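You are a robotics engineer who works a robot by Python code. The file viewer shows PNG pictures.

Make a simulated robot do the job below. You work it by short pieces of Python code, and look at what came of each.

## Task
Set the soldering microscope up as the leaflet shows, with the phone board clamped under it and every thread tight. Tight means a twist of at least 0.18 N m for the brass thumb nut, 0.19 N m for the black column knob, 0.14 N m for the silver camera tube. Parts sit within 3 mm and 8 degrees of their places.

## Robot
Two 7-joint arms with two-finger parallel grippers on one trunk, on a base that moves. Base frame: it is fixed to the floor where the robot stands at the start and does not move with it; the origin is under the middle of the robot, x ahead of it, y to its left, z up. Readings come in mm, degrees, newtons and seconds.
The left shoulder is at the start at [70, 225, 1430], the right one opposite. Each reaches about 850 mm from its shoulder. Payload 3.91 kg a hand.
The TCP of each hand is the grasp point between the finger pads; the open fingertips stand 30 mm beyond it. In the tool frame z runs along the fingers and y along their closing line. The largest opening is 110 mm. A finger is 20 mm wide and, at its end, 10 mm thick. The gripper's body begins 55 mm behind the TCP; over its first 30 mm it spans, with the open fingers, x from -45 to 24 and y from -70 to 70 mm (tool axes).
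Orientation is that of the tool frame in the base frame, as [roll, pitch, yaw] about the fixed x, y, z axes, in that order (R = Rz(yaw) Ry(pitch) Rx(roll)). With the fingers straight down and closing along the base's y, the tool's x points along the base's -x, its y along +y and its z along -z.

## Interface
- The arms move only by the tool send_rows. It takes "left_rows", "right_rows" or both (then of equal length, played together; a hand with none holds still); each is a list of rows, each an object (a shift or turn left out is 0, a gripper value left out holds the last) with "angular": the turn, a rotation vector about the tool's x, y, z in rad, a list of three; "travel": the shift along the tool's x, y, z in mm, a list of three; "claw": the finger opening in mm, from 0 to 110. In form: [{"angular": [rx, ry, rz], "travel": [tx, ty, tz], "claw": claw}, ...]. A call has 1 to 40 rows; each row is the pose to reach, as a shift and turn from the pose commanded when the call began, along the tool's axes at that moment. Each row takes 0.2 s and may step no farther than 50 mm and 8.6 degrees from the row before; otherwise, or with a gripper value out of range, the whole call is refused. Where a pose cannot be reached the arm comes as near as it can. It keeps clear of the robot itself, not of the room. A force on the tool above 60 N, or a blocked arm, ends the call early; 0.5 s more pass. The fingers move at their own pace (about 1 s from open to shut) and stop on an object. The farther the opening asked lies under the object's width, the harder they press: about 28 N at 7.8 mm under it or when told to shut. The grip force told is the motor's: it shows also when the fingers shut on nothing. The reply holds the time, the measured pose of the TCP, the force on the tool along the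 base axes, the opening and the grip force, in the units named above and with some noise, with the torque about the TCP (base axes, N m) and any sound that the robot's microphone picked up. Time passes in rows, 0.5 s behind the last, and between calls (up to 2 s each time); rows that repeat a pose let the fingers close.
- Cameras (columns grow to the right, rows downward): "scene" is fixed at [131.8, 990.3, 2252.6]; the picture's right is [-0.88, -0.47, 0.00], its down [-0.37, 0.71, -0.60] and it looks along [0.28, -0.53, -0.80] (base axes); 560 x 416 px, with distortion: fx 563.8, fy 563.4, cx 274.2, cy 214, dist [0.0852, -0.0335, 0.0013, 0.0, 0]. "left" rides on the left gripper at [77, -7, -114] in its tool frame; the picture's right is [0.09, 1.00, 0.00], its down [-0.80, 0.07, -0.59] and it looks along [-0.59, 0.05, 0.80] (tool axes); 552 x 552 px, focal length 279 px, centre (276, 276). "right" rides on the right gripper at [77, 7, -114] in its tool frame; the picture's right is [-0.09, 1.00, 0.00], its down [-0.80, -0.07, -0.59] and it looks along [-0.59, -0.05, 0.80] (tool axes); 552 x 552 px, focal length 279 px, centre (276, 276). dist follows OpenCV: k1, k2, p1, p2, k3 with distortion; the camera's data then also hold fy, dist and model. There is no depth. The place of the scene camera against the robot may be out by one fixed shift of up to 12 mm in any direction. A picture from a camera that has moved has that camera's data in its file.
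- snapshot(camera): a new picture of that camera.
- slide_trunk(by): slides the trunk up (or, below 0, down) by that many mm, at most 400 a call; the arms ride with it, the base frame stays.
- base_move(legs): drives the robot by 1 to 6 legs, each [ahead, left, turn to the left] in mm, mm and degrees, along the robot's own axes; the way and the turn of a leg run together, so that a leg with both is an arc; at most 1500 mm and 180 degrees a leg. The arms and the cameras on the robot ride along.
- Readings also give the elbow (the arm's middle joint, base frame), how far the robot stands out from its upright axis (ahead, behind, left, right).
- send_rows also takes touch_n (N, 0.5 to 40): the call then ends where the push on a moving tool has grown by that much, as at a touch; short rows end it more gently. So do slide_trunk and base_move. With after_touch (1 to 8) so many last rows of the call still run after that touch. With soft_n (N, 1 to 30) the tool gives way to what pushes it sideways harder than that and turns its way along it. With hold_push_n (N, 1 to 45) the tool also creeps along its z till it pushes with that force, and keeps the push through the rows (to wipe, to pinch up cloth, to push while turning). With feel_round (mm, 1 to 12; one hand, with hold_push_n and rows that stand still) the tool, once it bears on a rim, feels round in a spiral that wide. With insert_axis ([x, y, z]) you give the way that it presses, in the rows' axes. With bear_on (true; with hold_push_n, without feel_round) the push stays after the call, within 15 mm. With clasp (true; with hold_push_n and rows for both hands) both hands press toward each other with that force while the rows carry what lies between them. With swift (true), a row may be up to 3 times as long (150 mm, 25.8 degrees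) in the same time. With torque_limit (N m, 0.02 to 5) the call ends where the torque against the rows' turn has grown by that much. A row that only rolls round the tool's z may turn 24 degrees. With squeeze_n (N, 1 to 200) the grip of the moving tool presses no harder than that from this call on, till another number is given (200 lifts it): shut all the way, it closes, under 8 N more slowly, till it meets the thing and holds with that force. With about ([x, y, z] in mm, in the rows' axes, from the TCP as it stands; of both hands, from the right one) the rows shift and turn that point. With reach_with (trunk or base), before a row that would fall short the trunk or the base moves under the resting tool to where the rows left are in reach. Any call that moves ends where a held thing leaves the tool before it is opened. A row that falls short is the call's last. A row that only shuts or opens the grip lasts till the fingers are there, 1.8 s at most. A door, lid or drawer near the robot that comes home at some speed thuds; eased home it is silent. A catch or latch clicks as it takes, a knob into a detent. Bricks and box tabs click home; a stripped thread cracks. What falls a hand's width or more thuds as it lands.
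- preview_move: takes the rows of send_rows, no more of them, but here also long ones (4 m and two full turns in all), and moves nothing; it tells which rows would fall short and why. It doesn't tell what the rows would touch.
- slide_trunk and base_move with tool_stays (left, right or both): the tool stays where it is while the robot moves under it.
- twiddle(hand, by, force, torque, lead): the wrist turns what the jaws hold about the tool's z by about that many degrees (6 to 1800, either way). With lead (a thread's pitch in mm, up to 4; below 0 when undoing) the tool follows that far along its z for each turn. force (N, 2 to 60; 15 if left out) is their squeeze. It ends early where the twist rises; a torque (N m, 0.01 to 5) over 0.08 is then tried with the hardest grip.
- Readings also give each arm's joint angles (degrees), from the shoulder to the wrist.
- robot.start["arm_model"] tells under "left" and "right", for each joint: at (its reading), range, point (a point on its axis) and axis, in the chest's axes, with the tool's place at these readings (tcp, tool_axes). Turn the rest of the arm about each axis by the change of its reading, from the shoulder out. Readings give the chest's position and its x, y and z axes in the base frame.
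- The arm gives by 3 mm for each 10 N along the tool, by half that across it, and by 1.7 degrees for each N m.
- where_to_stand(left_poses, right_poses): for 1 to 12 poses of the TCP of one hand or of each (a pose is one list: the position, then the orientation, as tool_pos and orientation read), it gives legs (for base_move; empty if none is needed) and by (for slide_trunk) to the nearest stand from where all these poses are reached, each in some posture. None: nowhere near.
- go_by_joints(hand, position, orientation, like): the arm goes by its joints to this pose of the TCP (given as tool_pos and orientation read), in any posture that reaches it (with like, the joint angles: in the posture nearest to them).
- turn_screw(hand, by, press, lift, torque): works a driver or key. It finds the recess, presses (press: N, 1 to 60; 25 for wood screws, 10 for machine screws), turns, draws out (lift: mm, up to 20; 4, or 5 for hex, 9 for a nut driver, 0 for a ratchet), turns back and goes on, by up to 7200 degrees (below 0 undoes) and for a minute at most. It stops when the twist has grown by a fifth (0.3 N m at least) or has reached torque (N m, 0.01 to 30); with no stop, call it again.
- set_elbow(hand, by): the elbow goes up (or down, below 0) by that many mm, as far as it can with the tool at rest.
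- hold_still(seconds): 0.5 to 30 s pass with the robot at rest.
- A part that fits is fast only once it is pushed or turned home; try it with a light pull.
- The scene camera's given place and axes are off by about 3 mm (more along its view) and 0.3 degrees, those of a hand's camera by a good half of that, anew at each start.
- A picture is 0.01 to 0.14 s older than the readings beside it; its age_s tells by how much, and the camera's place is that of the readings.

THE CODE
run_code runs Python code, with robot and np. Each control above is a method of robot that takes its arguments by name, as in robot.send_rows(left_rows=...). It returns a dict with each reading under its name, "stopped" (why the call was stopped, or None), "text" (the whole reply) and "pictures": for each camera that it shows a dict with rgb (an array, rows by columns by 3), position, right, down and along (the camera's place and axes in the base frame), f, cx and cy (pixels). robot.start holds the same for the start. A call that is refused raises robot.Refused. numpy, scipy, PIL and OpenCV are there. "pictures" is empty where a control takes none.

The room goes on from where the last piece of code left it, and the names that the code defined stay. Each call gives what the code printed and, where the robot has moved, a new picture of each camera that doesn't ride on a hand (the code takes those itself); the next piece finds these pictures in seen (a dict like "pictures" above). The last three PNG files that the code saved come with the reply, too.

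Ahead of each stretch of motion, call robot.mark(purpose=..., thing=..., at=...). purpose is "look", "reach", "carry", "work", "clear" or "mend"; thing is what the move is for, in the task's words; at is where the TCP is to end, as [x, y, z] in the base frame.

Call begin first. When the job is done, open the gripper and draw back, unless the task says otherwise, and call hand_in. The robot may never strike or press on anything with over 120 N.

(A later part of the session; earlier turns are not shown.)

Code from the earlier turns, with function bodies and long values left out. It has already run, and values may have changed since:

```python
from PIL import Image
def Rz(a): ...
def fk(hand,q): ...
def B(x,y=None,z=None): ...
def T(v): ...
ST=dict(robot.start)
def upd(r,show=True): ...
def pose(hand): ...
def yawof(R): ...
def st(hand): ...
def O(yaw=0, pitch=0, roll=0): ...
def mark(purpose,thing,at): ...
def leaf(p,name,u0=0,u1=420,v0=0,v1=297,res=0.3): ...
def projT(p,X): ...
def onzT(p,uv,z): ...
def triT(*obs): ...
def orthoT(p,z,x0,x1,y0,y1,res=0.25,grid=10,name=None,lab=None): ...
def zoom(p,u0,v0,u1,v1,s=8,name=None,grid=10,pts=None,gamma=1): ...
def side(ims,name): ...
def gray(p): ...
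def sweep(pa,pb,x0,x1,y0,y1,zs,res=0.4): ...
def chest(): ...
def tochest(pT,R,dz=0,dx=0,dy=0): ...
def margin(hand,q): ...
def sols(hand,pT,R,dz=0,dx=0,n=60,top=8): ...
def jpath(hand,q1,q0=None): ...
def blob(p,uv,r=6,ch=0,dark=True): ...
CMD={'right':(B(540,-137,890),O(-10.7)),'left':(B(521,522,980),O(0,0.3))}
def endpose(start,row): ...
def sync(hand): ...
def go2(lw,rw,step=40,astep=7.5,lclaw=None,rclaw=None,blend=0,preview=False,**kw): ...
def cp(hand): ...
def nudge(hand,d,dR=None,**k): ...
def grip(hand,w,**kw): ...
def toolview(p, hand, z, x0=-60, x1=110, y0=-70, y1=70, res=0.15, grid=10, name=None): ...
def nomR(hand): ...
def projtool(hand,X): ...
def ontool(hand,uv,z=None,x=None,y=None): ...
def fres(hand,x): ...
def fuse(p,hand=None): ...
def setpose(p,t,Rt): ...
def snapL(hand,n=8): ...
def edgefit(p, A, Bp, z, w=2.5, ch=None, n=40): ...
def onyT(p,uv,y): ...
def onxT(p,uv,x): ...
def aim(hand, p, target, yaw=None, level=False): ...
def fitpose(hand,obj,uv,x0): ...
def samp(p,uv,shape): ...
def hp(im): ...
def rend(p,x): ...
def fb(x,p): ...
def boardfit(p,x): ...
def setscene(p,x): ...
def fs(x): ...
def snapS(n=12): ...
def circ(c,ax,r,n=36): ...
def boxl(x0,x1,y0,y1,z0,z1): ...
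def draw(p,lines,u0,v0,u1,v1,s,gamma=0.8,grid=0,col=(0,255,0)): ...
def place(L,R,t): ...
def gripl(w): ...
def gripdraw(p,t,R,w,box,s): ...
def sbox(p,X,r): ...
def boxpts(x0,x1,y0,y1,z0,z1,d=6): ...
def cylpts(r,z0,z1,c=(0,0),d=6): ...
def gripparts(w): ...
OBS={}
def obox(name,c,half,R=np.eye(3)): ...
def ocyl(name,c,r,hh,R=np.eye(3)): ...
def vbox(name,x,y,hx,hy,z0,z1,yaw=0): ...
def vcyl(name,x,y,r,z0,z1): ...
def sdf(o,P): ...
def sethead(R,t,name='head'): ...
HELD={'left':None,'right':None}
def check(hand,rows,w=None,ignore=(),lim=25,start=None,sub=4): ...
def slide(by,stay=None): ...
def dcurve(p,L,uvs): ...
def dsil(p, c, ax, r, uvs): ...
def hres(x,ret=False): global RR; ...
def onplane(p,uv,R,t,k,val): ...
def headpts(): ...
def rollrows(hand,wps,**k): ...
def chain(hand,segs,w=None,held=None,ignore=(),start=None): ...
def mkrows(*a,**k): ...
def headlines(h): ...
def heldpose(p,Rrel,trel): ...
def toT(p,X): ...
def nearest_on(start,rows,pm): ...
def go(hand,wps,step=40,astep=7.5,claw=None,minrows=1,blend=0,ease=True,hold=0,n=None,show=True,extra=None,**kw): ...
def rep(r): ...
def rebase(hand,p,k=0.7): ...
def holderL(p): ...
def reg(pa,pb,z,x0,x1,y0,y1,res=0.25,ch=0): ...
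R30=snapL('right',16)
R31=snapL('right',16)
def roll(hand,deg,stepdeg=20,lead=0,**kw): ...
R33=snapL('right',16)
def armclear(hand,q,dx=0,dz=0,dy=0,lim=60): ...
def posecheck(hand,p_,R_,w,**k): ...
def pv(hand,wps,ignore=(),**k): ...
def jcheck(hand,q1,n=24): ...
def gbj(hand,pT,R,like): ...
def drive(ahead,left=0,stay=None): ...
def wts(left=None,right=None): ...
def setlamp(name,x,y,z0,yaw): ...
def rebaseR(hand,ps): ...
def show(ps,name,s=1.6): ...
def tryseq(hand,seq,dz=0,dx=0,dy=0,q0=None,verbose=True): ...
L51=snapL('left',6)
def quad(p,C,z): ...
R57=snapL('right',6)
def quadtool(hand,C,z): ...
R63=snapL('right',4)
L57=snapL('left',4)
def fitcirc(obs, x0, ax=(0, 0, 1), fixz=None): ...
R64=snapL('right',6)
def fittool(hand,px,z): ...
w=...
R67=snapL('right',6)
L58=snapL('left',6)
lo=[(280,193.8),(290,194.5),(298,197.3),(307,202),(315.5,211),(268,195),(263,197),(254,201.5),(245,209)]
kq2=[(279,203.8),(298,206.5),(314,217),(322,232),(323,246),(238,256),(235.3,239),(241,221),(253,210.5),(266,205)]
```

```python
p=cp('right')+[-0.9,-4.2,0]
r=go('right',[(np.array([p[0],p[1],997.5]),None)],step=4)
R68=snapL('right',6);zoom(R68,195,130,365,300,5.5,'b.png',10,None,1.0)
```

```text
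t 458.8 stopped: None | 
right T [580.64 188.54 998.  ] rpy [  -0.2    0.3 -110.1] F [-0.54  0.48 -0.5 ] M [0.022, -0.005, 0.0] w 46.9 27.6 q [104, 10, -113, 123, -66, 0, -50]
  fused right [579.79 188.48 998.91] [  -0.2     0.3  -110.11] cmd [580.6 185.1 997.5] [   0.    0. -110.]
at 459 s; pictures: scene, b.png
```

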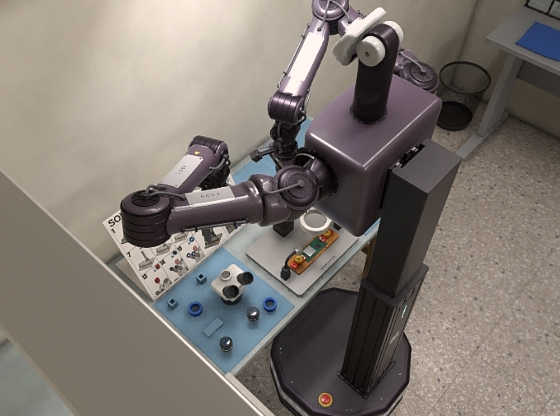

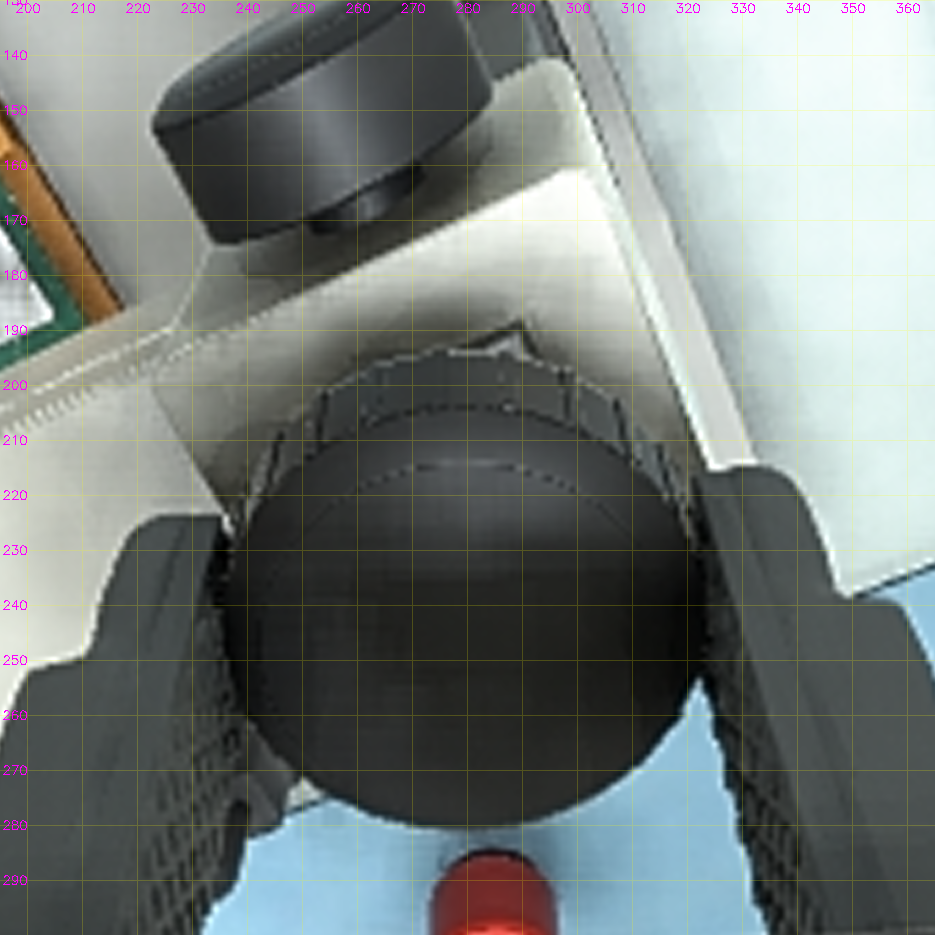

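```python
for z in (944,946):
    a,b=onzT(R68,(301.3,159.3),z),onzT(R68,(221.7,198.3),z);print(z,a,b,np.linalg.norm(a-b),(a+b)/2-[0,27.2,0])
for z in (943,945): print(onzT(R68,(289.3,189),z)-[14,14,0])
print(toT(R68,[-0.2,0,34]))
```

```text
944 [606.43 215.73 944.  ] [552.73 215.5  944.  ] 53.70156249449227 [579.58 188.41 944.  ]
946 [606.49 216.23 946.  ] [553.42 216.   946.  ] 53.06611340407678 [579.96 188.91 946.  ]
[579.17 188.57 943.  ]
[579.38 189.22 945.  ]
[579.67 188.5  964.91]
at 459 s; pictures: none, as the robot has not moved
```

```python
p=cp('right')+[0,0.3,0]
r=go('right',[(np.array([p[0],p[1],977]),None)],step=2,ease=False,touch_n=4)
R69=snapL('right',4);L59=snapL('left',4)
Image.fromarray(np.hstack([zoom(R69,195,130,365,300,4,None,10,None,1.0),zoom(L59,452,230,552,400,4,None,10,None,0.8)])).save('a.png')
```

```text
t 460.0 stopped: stopped in row 4 (right hand): the force on the tool changed by as much as was asked; the commanded pose now lies on the row's line, as far along as the tool got | 
right T [580.8 186.  995.3] rpy [  -0.2    0.3 -110.1] F [ 0.25 -0.55  0.  ] M [0.032, -0.002, 0.0] w 46.9 28.0 q [103, 10, -113, 123, -65, 0, -50]
  fused right [580.11 186.83 996.54] [  -0.21    0.27 -110.09] cmd [580.6  185.13 995.29] [   0.    0. -110.]
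  fused left [ 598.37  429.77 1013.06] [   0.12   -0.07 -169.75] cmd [ 600.  430. 1015.] [   0.    0. -170.]
at 460 s; pictures: scene, a.png
```

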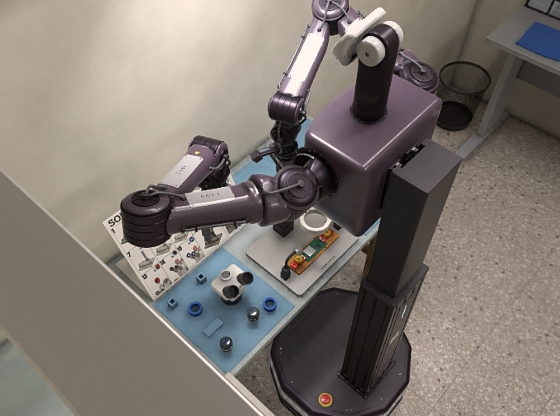

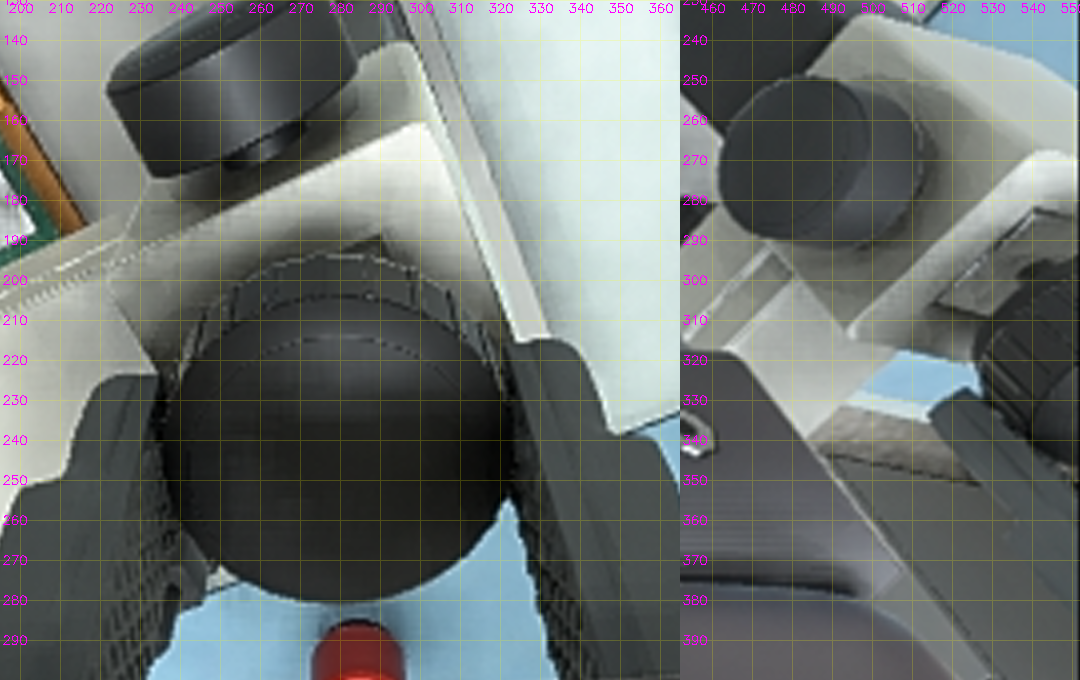

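```python
zoom(R69,210,145,335,230,8,'a.png',10,None,1.0)
def rel(p,pts,zs):
    for z in zs:
        a,b,c=[onzT(p,q,z) for q in pts];k=toT(p,[-0.2,0,34]);print(z,round(float(np.linalg.norm(a-b)),1),(a+b)/2-[0,27.2,0]-k,onzT(p,pts[2],z-1)-[14,14,0]-k)
rel(R68,[(301.3,159.3),(221.7,198.3),(289.3,189)],(943,945))
print(r['text'][:1500])
```

```text
943 54.0 [ -0.28  -0.34 -21.91] [ -0.61  -0.26 -22.91]
945 53.4 [  0.1    0.16 -19.91] [ -0.4    0.39 -20.91]
time: 460.0
left_tool_pos: [688.4, 262.2, 1013.5]
left_orientation: [179.8, 0.0, -4.7]
left_force: [0.1, 1.0, 0.3]
left_torque: [-0.01, 0.01, 0.02]
left_grip_width: 100.4
left_gripper_force: 0.0
left_joint angles: [116.0, 64.0, -128.7, 138.1, -71.6, -3.7, -10.0]
left_elbow: [650.3, 534.2, 1369.7]
right_tool_pos: [609.1, 30.4, 995.3]
right_orientation: [-179.8, -0.3, 55.0]
right_force: [0.1, -0.6, 0.0]
right_torque: [0.03, -0.01, 0.0]
right_grip_width: 46.9
right_gripper_force: 28.0
right_joint angles: [103.3, 10.0, -112.9, 123.0, -65.4, 0.0, -49.7]
right_elbow: [605.9, -229.7, 1381.8]
right joints allow a turn about the tool's z of: [220.0, -130.0]
trunk travel left (down, up): [-813.0, 127.0]
robot x, y, heading: [325.5, 112.5, -14.7]
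stands out: [434.0, 265.0, 562.0, 332.0]
chest position: [329.9, 113.4, 1318.4]
chest axes: [[0.9656, -0.2599, -0.0034], [0.2599, 0.9656, -0.0012], [0.0036, 0.0003, 1.0]]
stopped in row 4 (right hand): the force on the tool changed by as much as was asked; the commanded pose now lies on the row's line, as far along as the tool got
at 460 s; pictures: a.png
```

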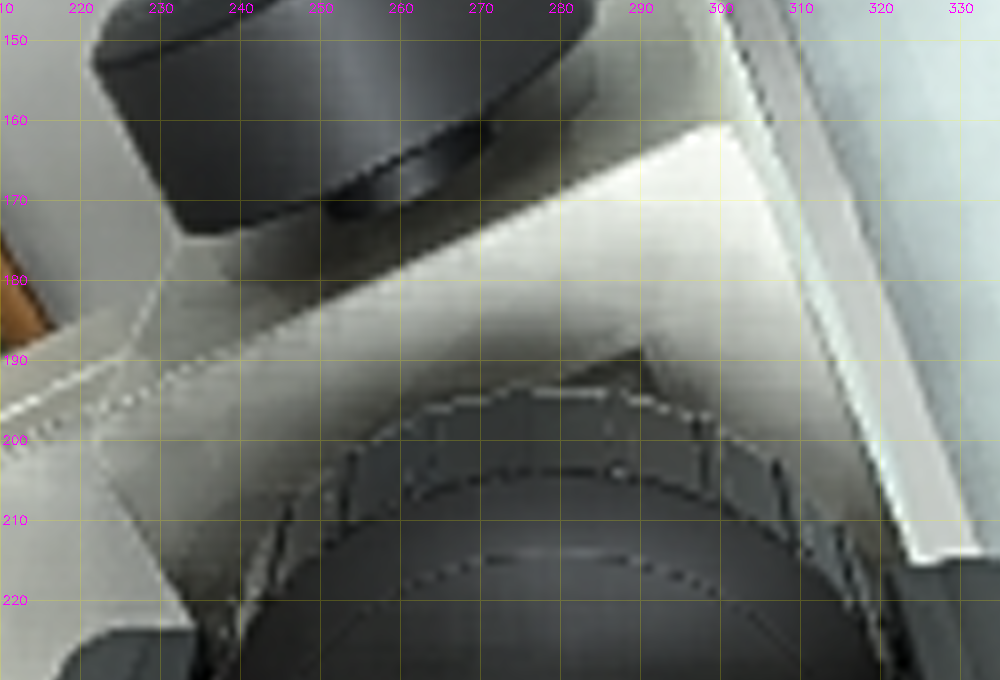

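```python
rel(R69,[(302,158.8),(220.8,198.3),(290,188.8)],(943,945,947))
import itertools
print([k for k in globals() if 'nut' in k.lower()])
for n in ('R38','R39','R40','R41','R42','R43','R44','R45'):
    p=globals()[n];print(n,T(p['ft']),yawof(p['fR']),p['w'])
for n in ('R29','R30','R31','R32','R33','R34','R35','R36','R37'):
    p=globals()[n];print(n,T(p['ft']),yawof(p['fR']),p['w'])
zoom(R63,235,150,300,225,12,'a.png',10,None,1.3)
```

```text
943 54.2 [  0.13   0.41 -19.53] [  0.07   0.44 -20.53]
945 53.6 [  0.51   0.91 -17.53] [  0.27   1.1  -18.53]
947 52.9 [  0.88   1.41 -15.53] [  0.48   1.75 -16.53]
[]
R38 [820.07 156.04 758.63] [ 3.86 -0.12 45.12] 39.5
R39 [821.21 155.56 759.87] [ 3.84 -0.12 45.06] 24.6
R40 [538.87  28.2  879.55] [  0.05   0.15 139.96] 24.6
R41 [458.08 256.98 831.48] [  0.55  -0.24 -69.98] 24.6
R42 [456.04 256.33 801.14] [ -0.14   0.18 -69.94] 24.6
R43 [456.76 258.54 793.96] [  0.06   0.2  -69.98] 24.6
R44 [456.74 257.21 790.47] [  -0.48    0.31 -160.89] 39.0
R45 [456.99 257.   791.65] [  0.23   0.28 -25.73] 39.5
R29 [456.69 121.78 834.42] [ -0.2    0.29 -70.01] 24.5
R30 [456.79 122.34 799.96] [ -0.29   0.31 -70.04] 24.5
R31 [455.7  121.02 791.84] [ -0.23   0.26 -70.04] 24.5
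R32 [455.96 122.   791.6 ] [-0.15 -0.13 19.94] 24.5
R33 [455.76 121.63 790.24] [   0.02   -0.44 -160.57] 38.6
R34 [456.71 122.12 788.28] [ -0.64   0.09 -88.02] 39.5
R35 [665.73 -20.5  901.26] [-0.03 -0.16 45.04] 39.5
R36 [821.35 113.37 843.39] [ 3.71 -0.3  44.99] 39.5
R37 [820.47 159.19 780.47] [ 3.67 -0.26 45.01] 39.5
at 460 s; pictures: a.png
```

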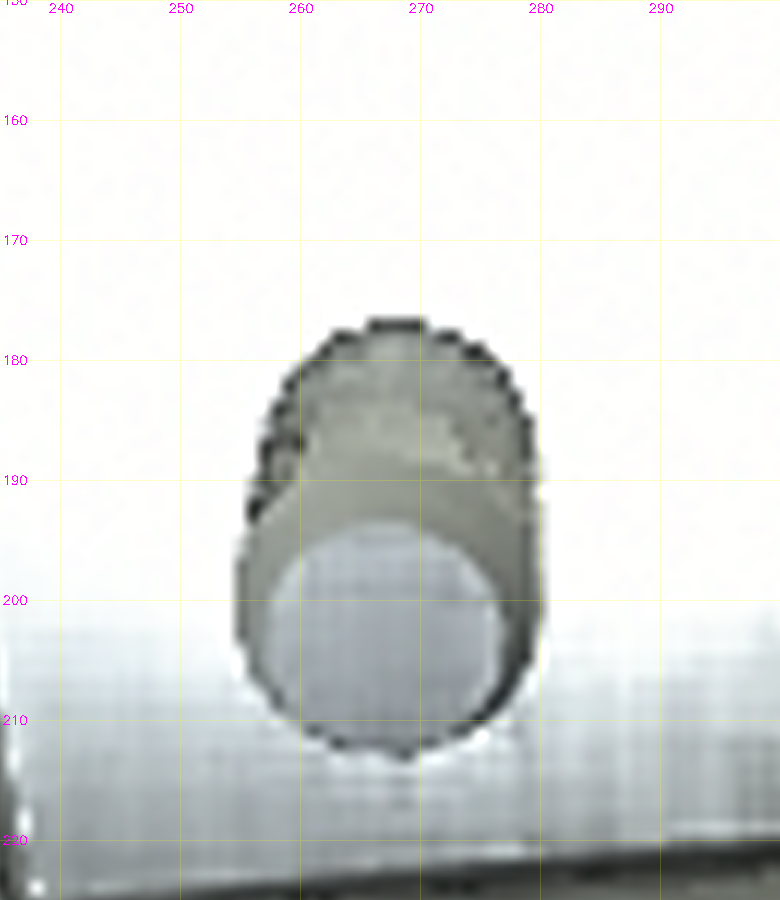

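```python
print(T(R63['ft']))
print(ontool('right',(267,203),x=44.9),ontool('right',(268,188),x=44.9))
for z in (-32,-30,-28): fittool('right',[(267,193.3),(274,196),(276.8,203),(274,209.5),(267,212.6),(260,209.5),(257.3,203),(260,196)],z)
for z in (-19,-18,-17): fittool('right',[(268,176.7),(274,178.5),(278,183),(262,178.5),(258,183.5),(279.5,188),(256.5,189)],z)
for z in (-19,-18,-17): quadtool('right',[(221,146.3),(309.5,136.5),(311,221),(235.7,227)],z)
```

```text
[535.19 190.48 925.83]
[ 44.9   -0.46 -33.  ] [ 44.9   -0.48 -19.66]
z -32 [44.49 -0.53  3.03] rms 0.04564002276579994
z -30 [43.7  -0.67  3.1 ] rms 0.04675691836657525
z -28 [42.91 -0.81  3.17] rms 0.04787381396731226
z -19 [44.52 -0.5   3.91] rms 0.0597176098993348
z -18 [44.18 -0.56  3.95] rms 0.06034803080917484
z -17 [43.84 -0.62  3.99] rms 0.06097845171900458
-19 [ 45.2   -0.01 -19.  ] [27.8, 28.4, 28.1, 28.0] [-0.6 -0.   0.2  0.6]
-18 [ 44.87  -0.07 -18.  ] [28.1, 28.7, 28.4, 28.3] [-0.6 -0.   0.2  0.6]
-17 [ 44.53  -0.12 -17.  ] [28.4, 29.0, 28.7, 28.6] [-0.6 -0.   0.2  0.6]
at 460 s; pictures: none, as the robot has not moved
```

```python
c0=np.array([582.3,189.1,0])
def sq(c,h,z,yaw=0): 
    P=np.array([[h,h,0],[-h,h,0],[-h,-h,0],[h,-h,0],[h,h,0]])@Rz(yaw).T;return P+[c[0],c[1],z]
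Ls=[sq(c0,14,945.5),sq(c0,27.2,946),circ(c0+[0,0,945.5],[0,0,1],4),circ(c0+[0,0,959.5],[0,0,1],3)]
im1=draw(L57,Ls,480,255,552,355,9,0.7);im2=draw(L58,Ls,480,255,552,355,9,0.7)
im3=draw(L59,Ls+[circ(c0+[0,0,z],[0,0,1],23.7) for z in (962,968)],480,255,552,355,9,0.7)
Image.fromarray(np.hstack([im1,im2,im3])).save('a.png')
Image.fromarray(np.hstack([zoom(L58,480,255,552,355,9,None,10,None,0.5),zoom(L59,480,255,552,355,9,None,10,None,0.5)])).save('b.png')
```

```text
at 460 s; pictures: a.png, b.png
```

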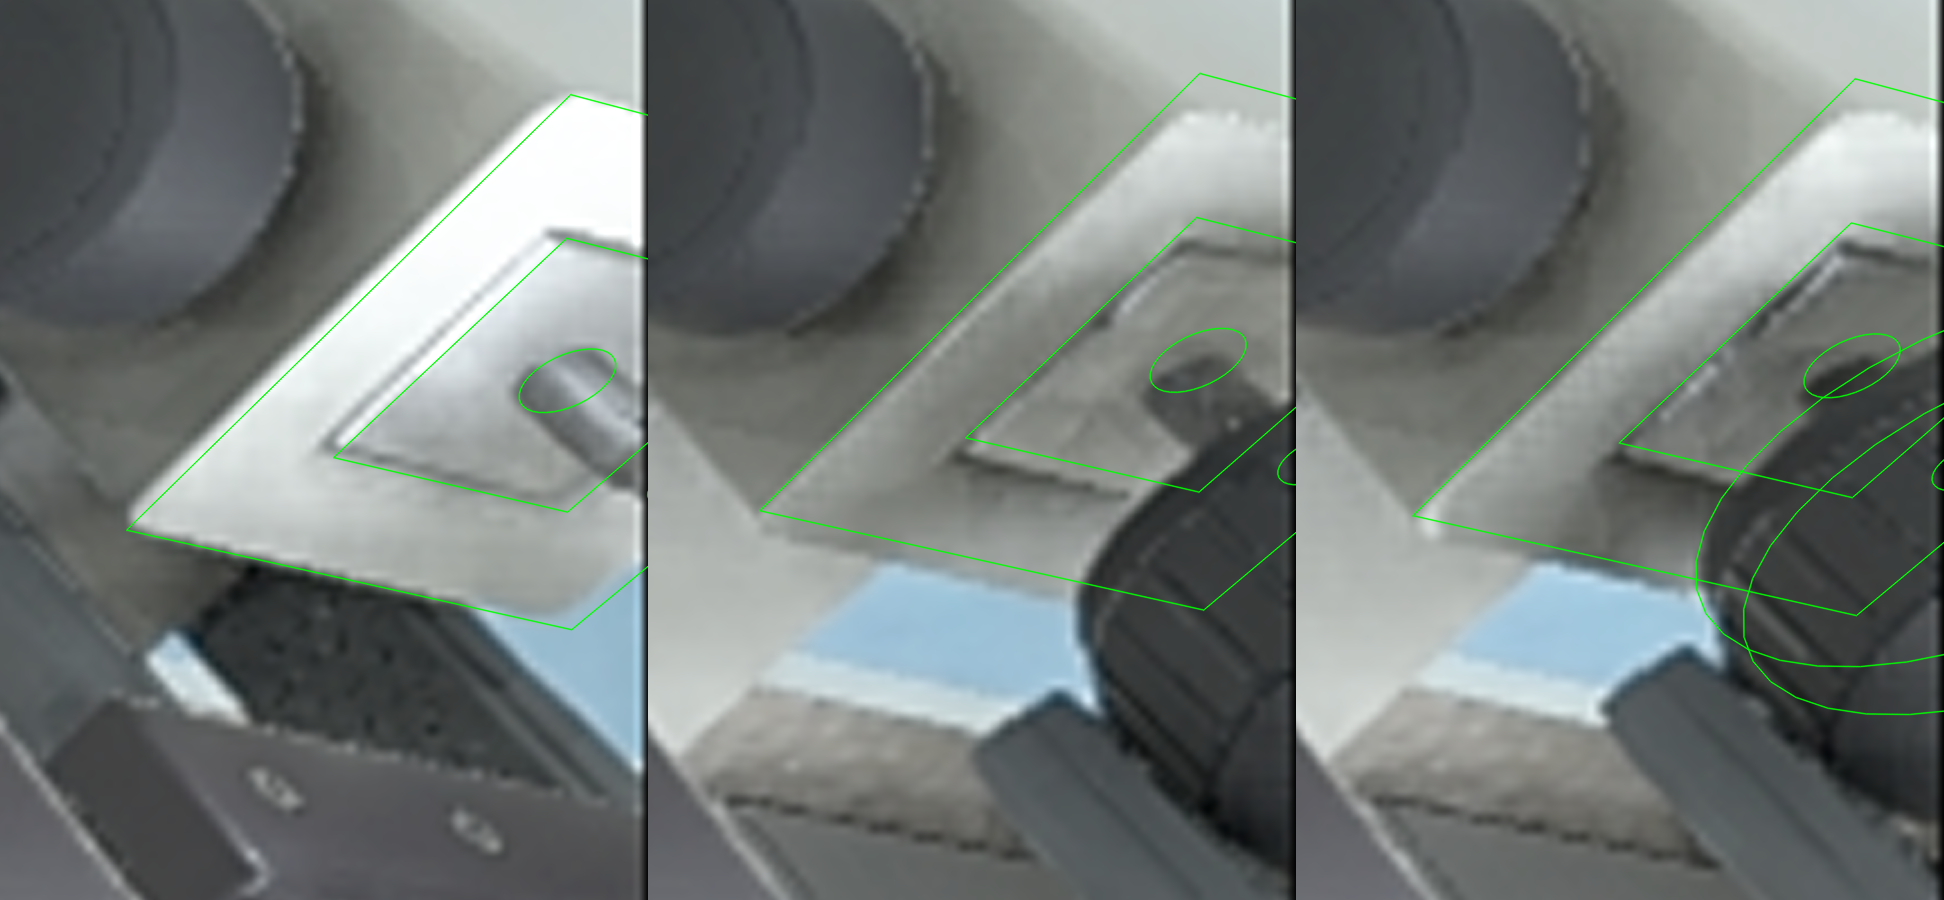

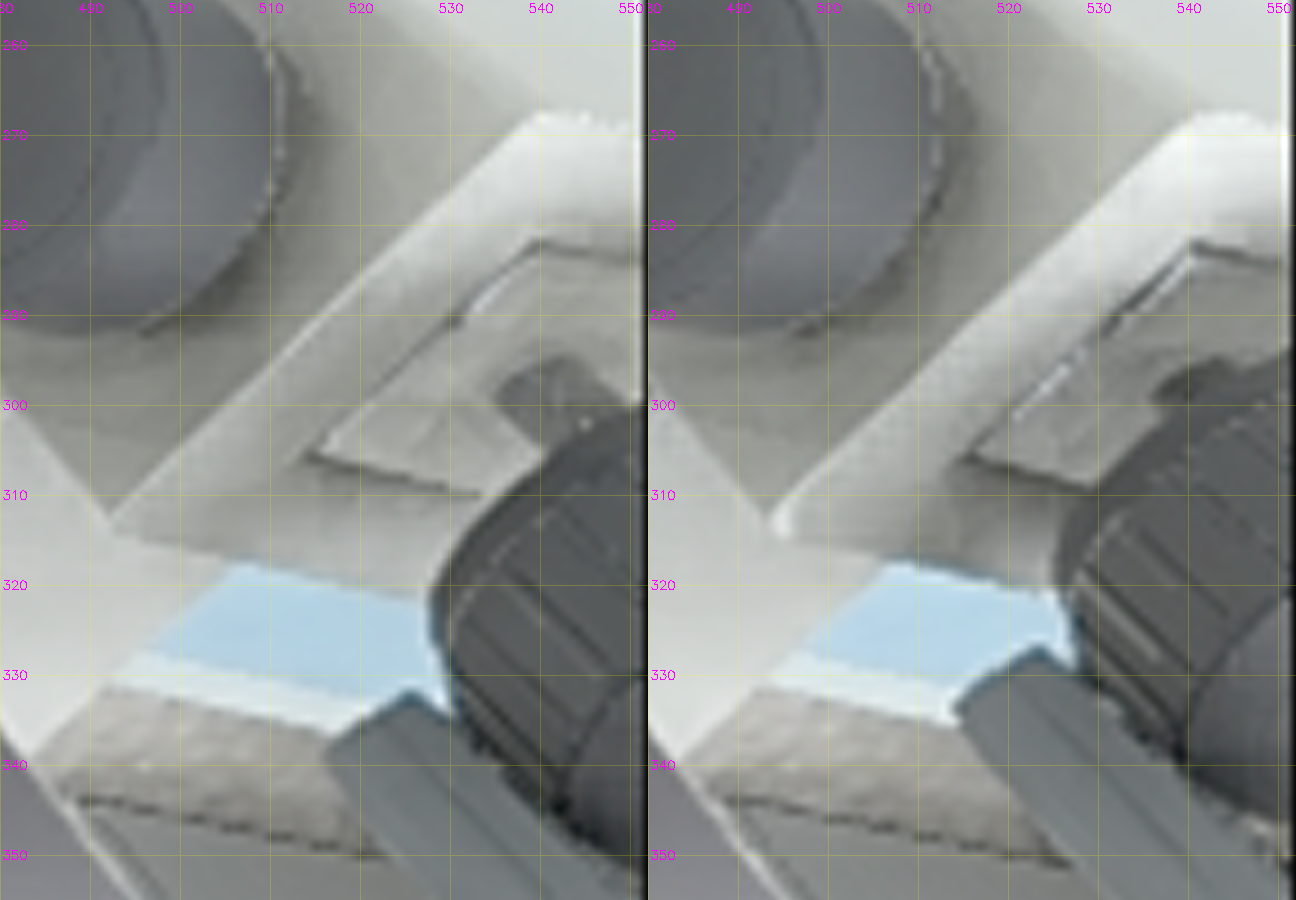

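```python
print(OBS['studs']);print(OBS['nuts'])
Image.fromarray(np.hstack([zoom(R30,230,170,330,290,5,None,10),zoom(R31,230,170,330,290,5,None,10),zoom(R33,230,170,330,290,5,None,10)])).save('a.png')
```

```text
[('c', array([456.3, 121.8, 751. ]), array([ 3., 14.]), array([[1., 0., 0.],
       [0., 1., 0.],
       [0., 0., 1.]])), ('c', array([456.3, 257.6, 751. ]), array([ 3., 14.]), array([[1., 0., 0.],
       [0., 1., 0.],
       [0., 0., 1.]]))]
[('c', array([455.9 , 121.8 , 760.75]), array([13.  ,  7.75]), array([[1., 0., 0.],
       [0., 1., 0.],
       [0., 0., 1.]])), ('c', array([456.6 , 257.6 , 760.75]), array([13.  ,  7.75]), array([[1., 0., 0.],
       [0., 1., 0.],
       [0., 0., 1.]]))]
at 460 s; pictures: a.png
```

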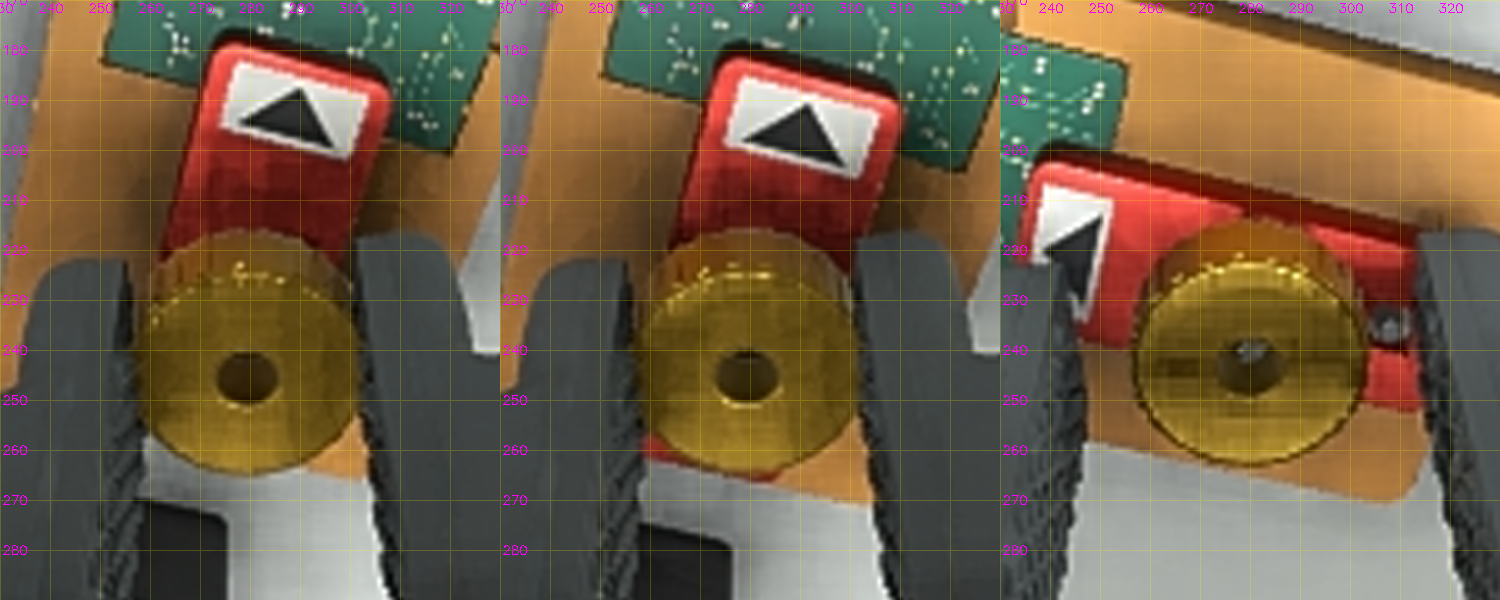

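```python
mark('work','black column knob',[580,187,985])
r=upd(robot.send_rows(right_rows=[{'travel':[0,0,0]}]*3,hold_push_n=8,feel_round=2.5));st('right')
print([l for l in r['text'].split('\n') if not l.startswith(('left_','right_','trunk','robot x','stands','chest'))])
R70=snapL('right',4);L60=snapL('left',4)
Image.fromarray(np.hstack([zoom(R70,195,130,365,300,4,None,10,None,1.0),zoom(L60,452,230,552,400,4,None,10,None,0.6)])).save('a.png')
```

```text
t 477.7 stopped: None | the right tool went since the first touch: [2.1, 1.5, 0.0]
right T [581.25 190.15 988.2 ] rpy [   0.    -0.3 -111.7] F [-2.06 -3.55  8.9 ] M [-0.104, 0.117, 0.02] w 46.9 28.0 q [101, 9, -113, 121, -67, -1, -49]
['time: 477.7', "right joints allow a turn about the tool's z of: [220.0, -130.0]", 'the right tool went since the first touch: [2.1, 1.5, 0.0]']
  fused right [580.65 190.39 988.44] [   0.06   -0.36 -111.7 ] cmd [580.6  185.13 995.29] [   0.    0. -110.]
  fused left [ 597.95  429.65 1013.3 ] [   0.13   -0.06 -169.75] cmd [ 600.  430. 1015.] [   0.    0. -170.]
at 478 s; pictures: scene, a.png
```

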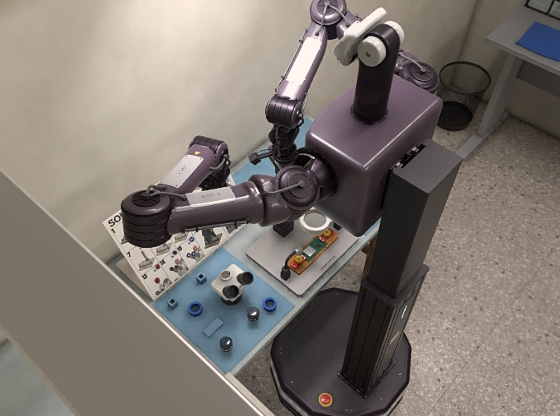

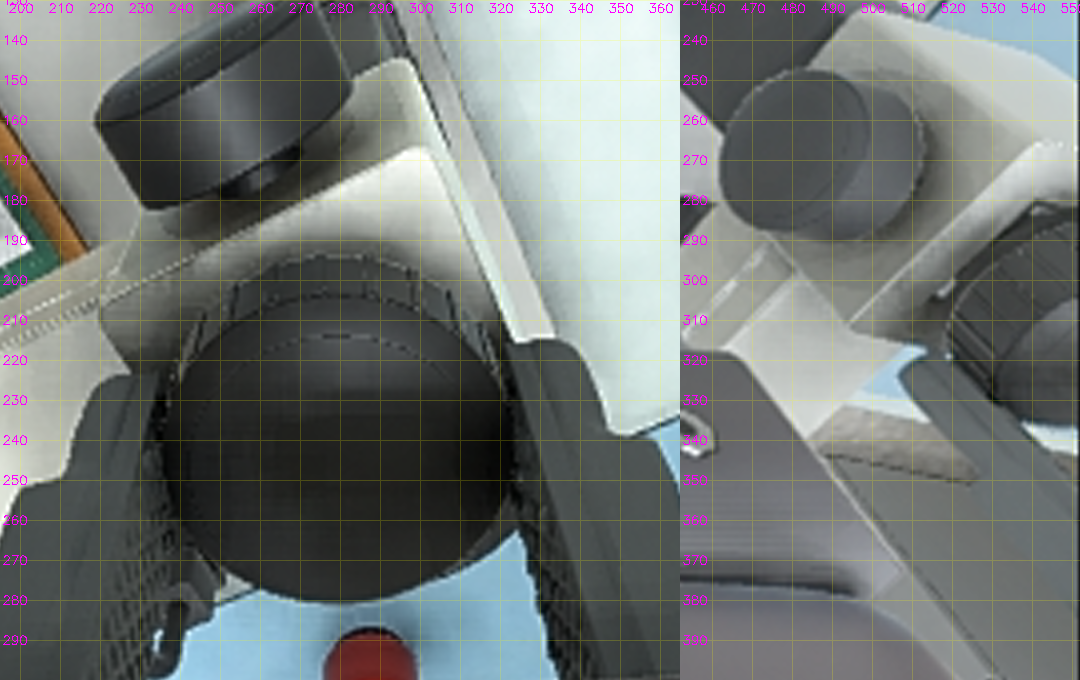

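```python
CMD['right']=(pose('right')[0],O(-111.7))
dT=np.array([-1.3,-1.9,0]);dt=CMD['right'][1].T@B(dT)
n=10;deg=190
rows=[{'travel':[float(dt[0]),float(dt[1]),0]}]+[{'angular':[0,0,float(np.radians(deg*(i+1)/n))],'travel':[float(dt[0]),float(dt[1]),0]} for i in range(n)]
r=upd(robot.send_rows(right_rows=rows,hold_push_n=4,torque_limit=0.15));st('right')
R71=snapL('right',4);L61=snapL('left',4)
Image.fromarray(np.hstack([zoom(R71,195,130,365,300,4,None,10,None,1.0),zoom(L61,452,230,552,400,4,None,10,None,0.6)])).save('a.png')
```

```text
t 480.4 stopped: None | 
right T [580.99 189.57 987.2 ] rpy [-0.1 -0.1 58.8] F [0.35 0.61 4.1 ] M [-0.044, 0.05, 0.06] w 46.9 27.8 q [83, 14, -98, 119, -85, -11, 136]
  fused right [580.54 189.46 987.98] [-0.12 -0.18 58.84] cmd [581.25 190.15 988.2 ] [   0.     0.  -111.7]
  fused left [ 598.15  430.06 1013.14] [   0.13   -0.12 -169.81] cmd [ 600.  430. 1015.] [   0.    0. -170.]
at 480 s; pictures: scene, a.png
```

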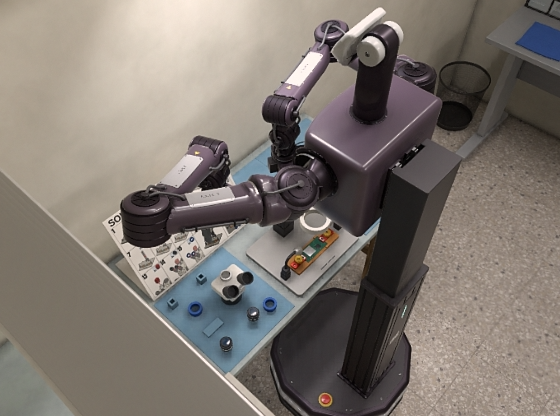

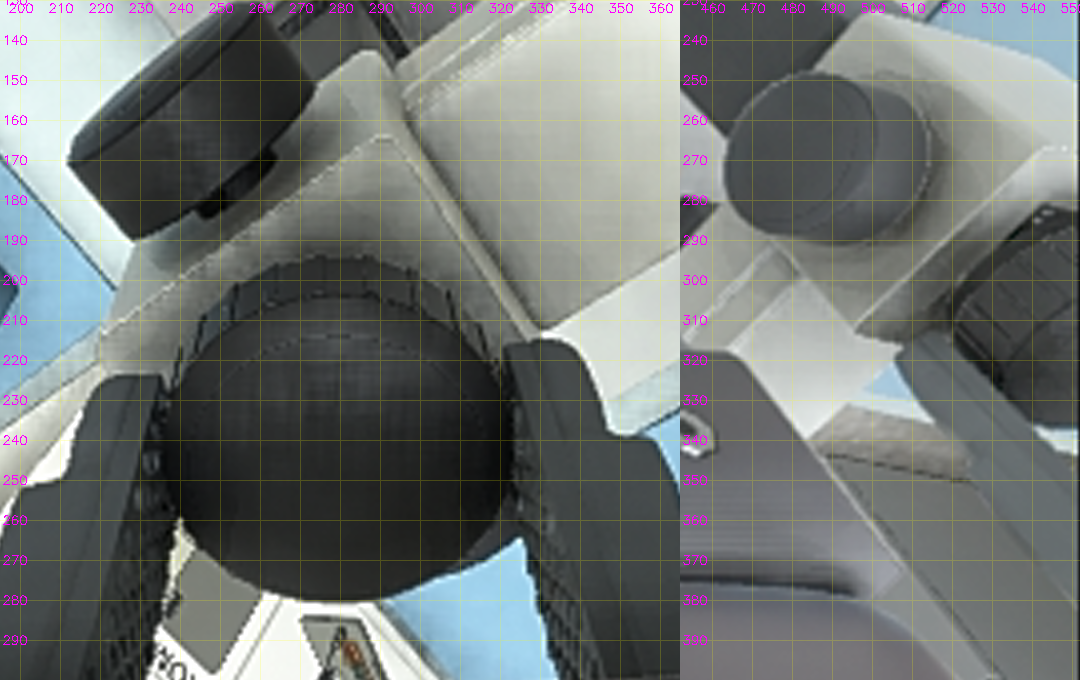

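```python
def info(r): print([l for l in r['text'].split('\n') if not l.startswith(('left_','right_','trunk','robot x','stands','chest'))])
r=upd(robot.twiddle(hand='right',by=1800,force=15,torque=0.25,lead=1.25));st('right');info(r);print(ST['right_elbow'])
R72=snapL('right',4);L62=snapL('left',4)
Image.fromarray(np.hstack([zoom(R72,195,130,365,300,4,None,10,None,1.0),zoom(L62,452,230,552,400,4,None,10,None,0.6)])).save('a.png')
```

```text
t 542.2 stopped: None | fingers rolled: 910.0 strokes: 6
right T [582.  188.9 983.6] rpy [-0.1 -0.1 48.9] F [0.87 0.23 0.6 ] M [-0.039, 0.031, 0.0] w 71.2 0.1 q [83, 14, -99, 119, -84, -11, 146]
['time: 542.2', 'fingers rolled: 910.0', 'strokes: 6']
[600.8, -252.9, 1279.4]
  fused right [581.42 188.97 983.7 ] [-0.11 -0.14 48.91] cmd [581.25 190.15 988.2 ] [   0.     0.  -111.7]
  fused left [ 598.38  429.98 1013.04] [   0.08   -0.12 -169.75] cmd [ 600.  430. 1015.] [   0.    0. -170.]
at 542 s; pictures: scene, a.png
```

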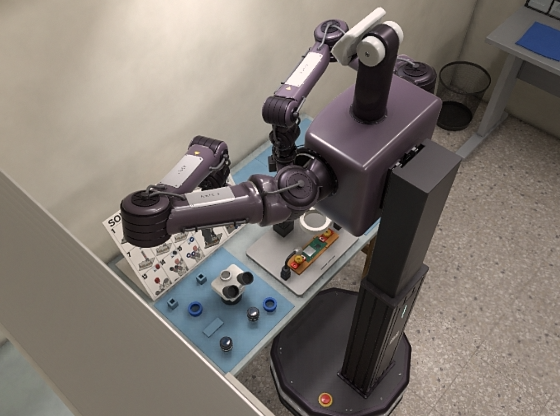

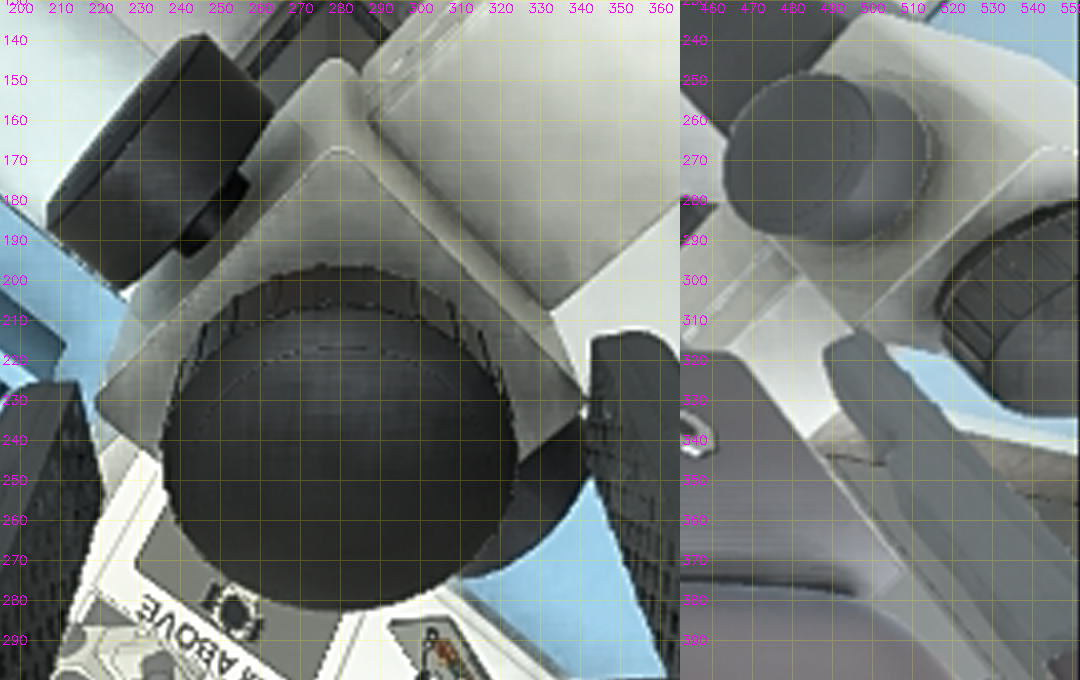

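```python
r=upd(robot.twiddle(hand='right',by=1800,force=15,torque=0.25,lead=1.25));st('right');info(r);print(ST['right_elbow'])
R73=snapL('right',4);L63=snapL('left',4)
Image.fromarray(np.hstack([zoom(R73,195,130,365,300,4,None,10,None,1.0),zoom(L63,452,230,552,400,4,None,10,None,0.6)])).save('a.png')
```

```text
t 577.7 stopped: the twist at the wrist rose to the torque asked for | fingers rolled: 312.0 strokes: 4 stopped: the twist at the wrist rose to the torque asked for
right T [581.38 189.26 983.7 ] rpy [ -0.1  -0.2 129.6] F [-1.06 -0.28  1.  ] M [-0.034, 0.012, -0.02] w 71.4 0.1 q [86, 14, -101, 119, -82, -10, 65]
['time: 577.7', 'fingers rolled: 312.0', 'strokes: 4', 'stopped: the twist at the wrist rose to the torque asked for']
[604.8, -251.0, 1292.6]
  fused right [580.76 189.22 983.94] [ -0.09  -0.27 129.61] cmd [581.25 190.15 988.2 ] [   0.     0.  -111.7]
  fused left [ 598.34  429.92 1013.04] [   0.08   -0.12 -169.76] cmd [ 600.  430. 1015.] [   0.    0. -170.]
at 578 s; pictures: scene, a.png
```

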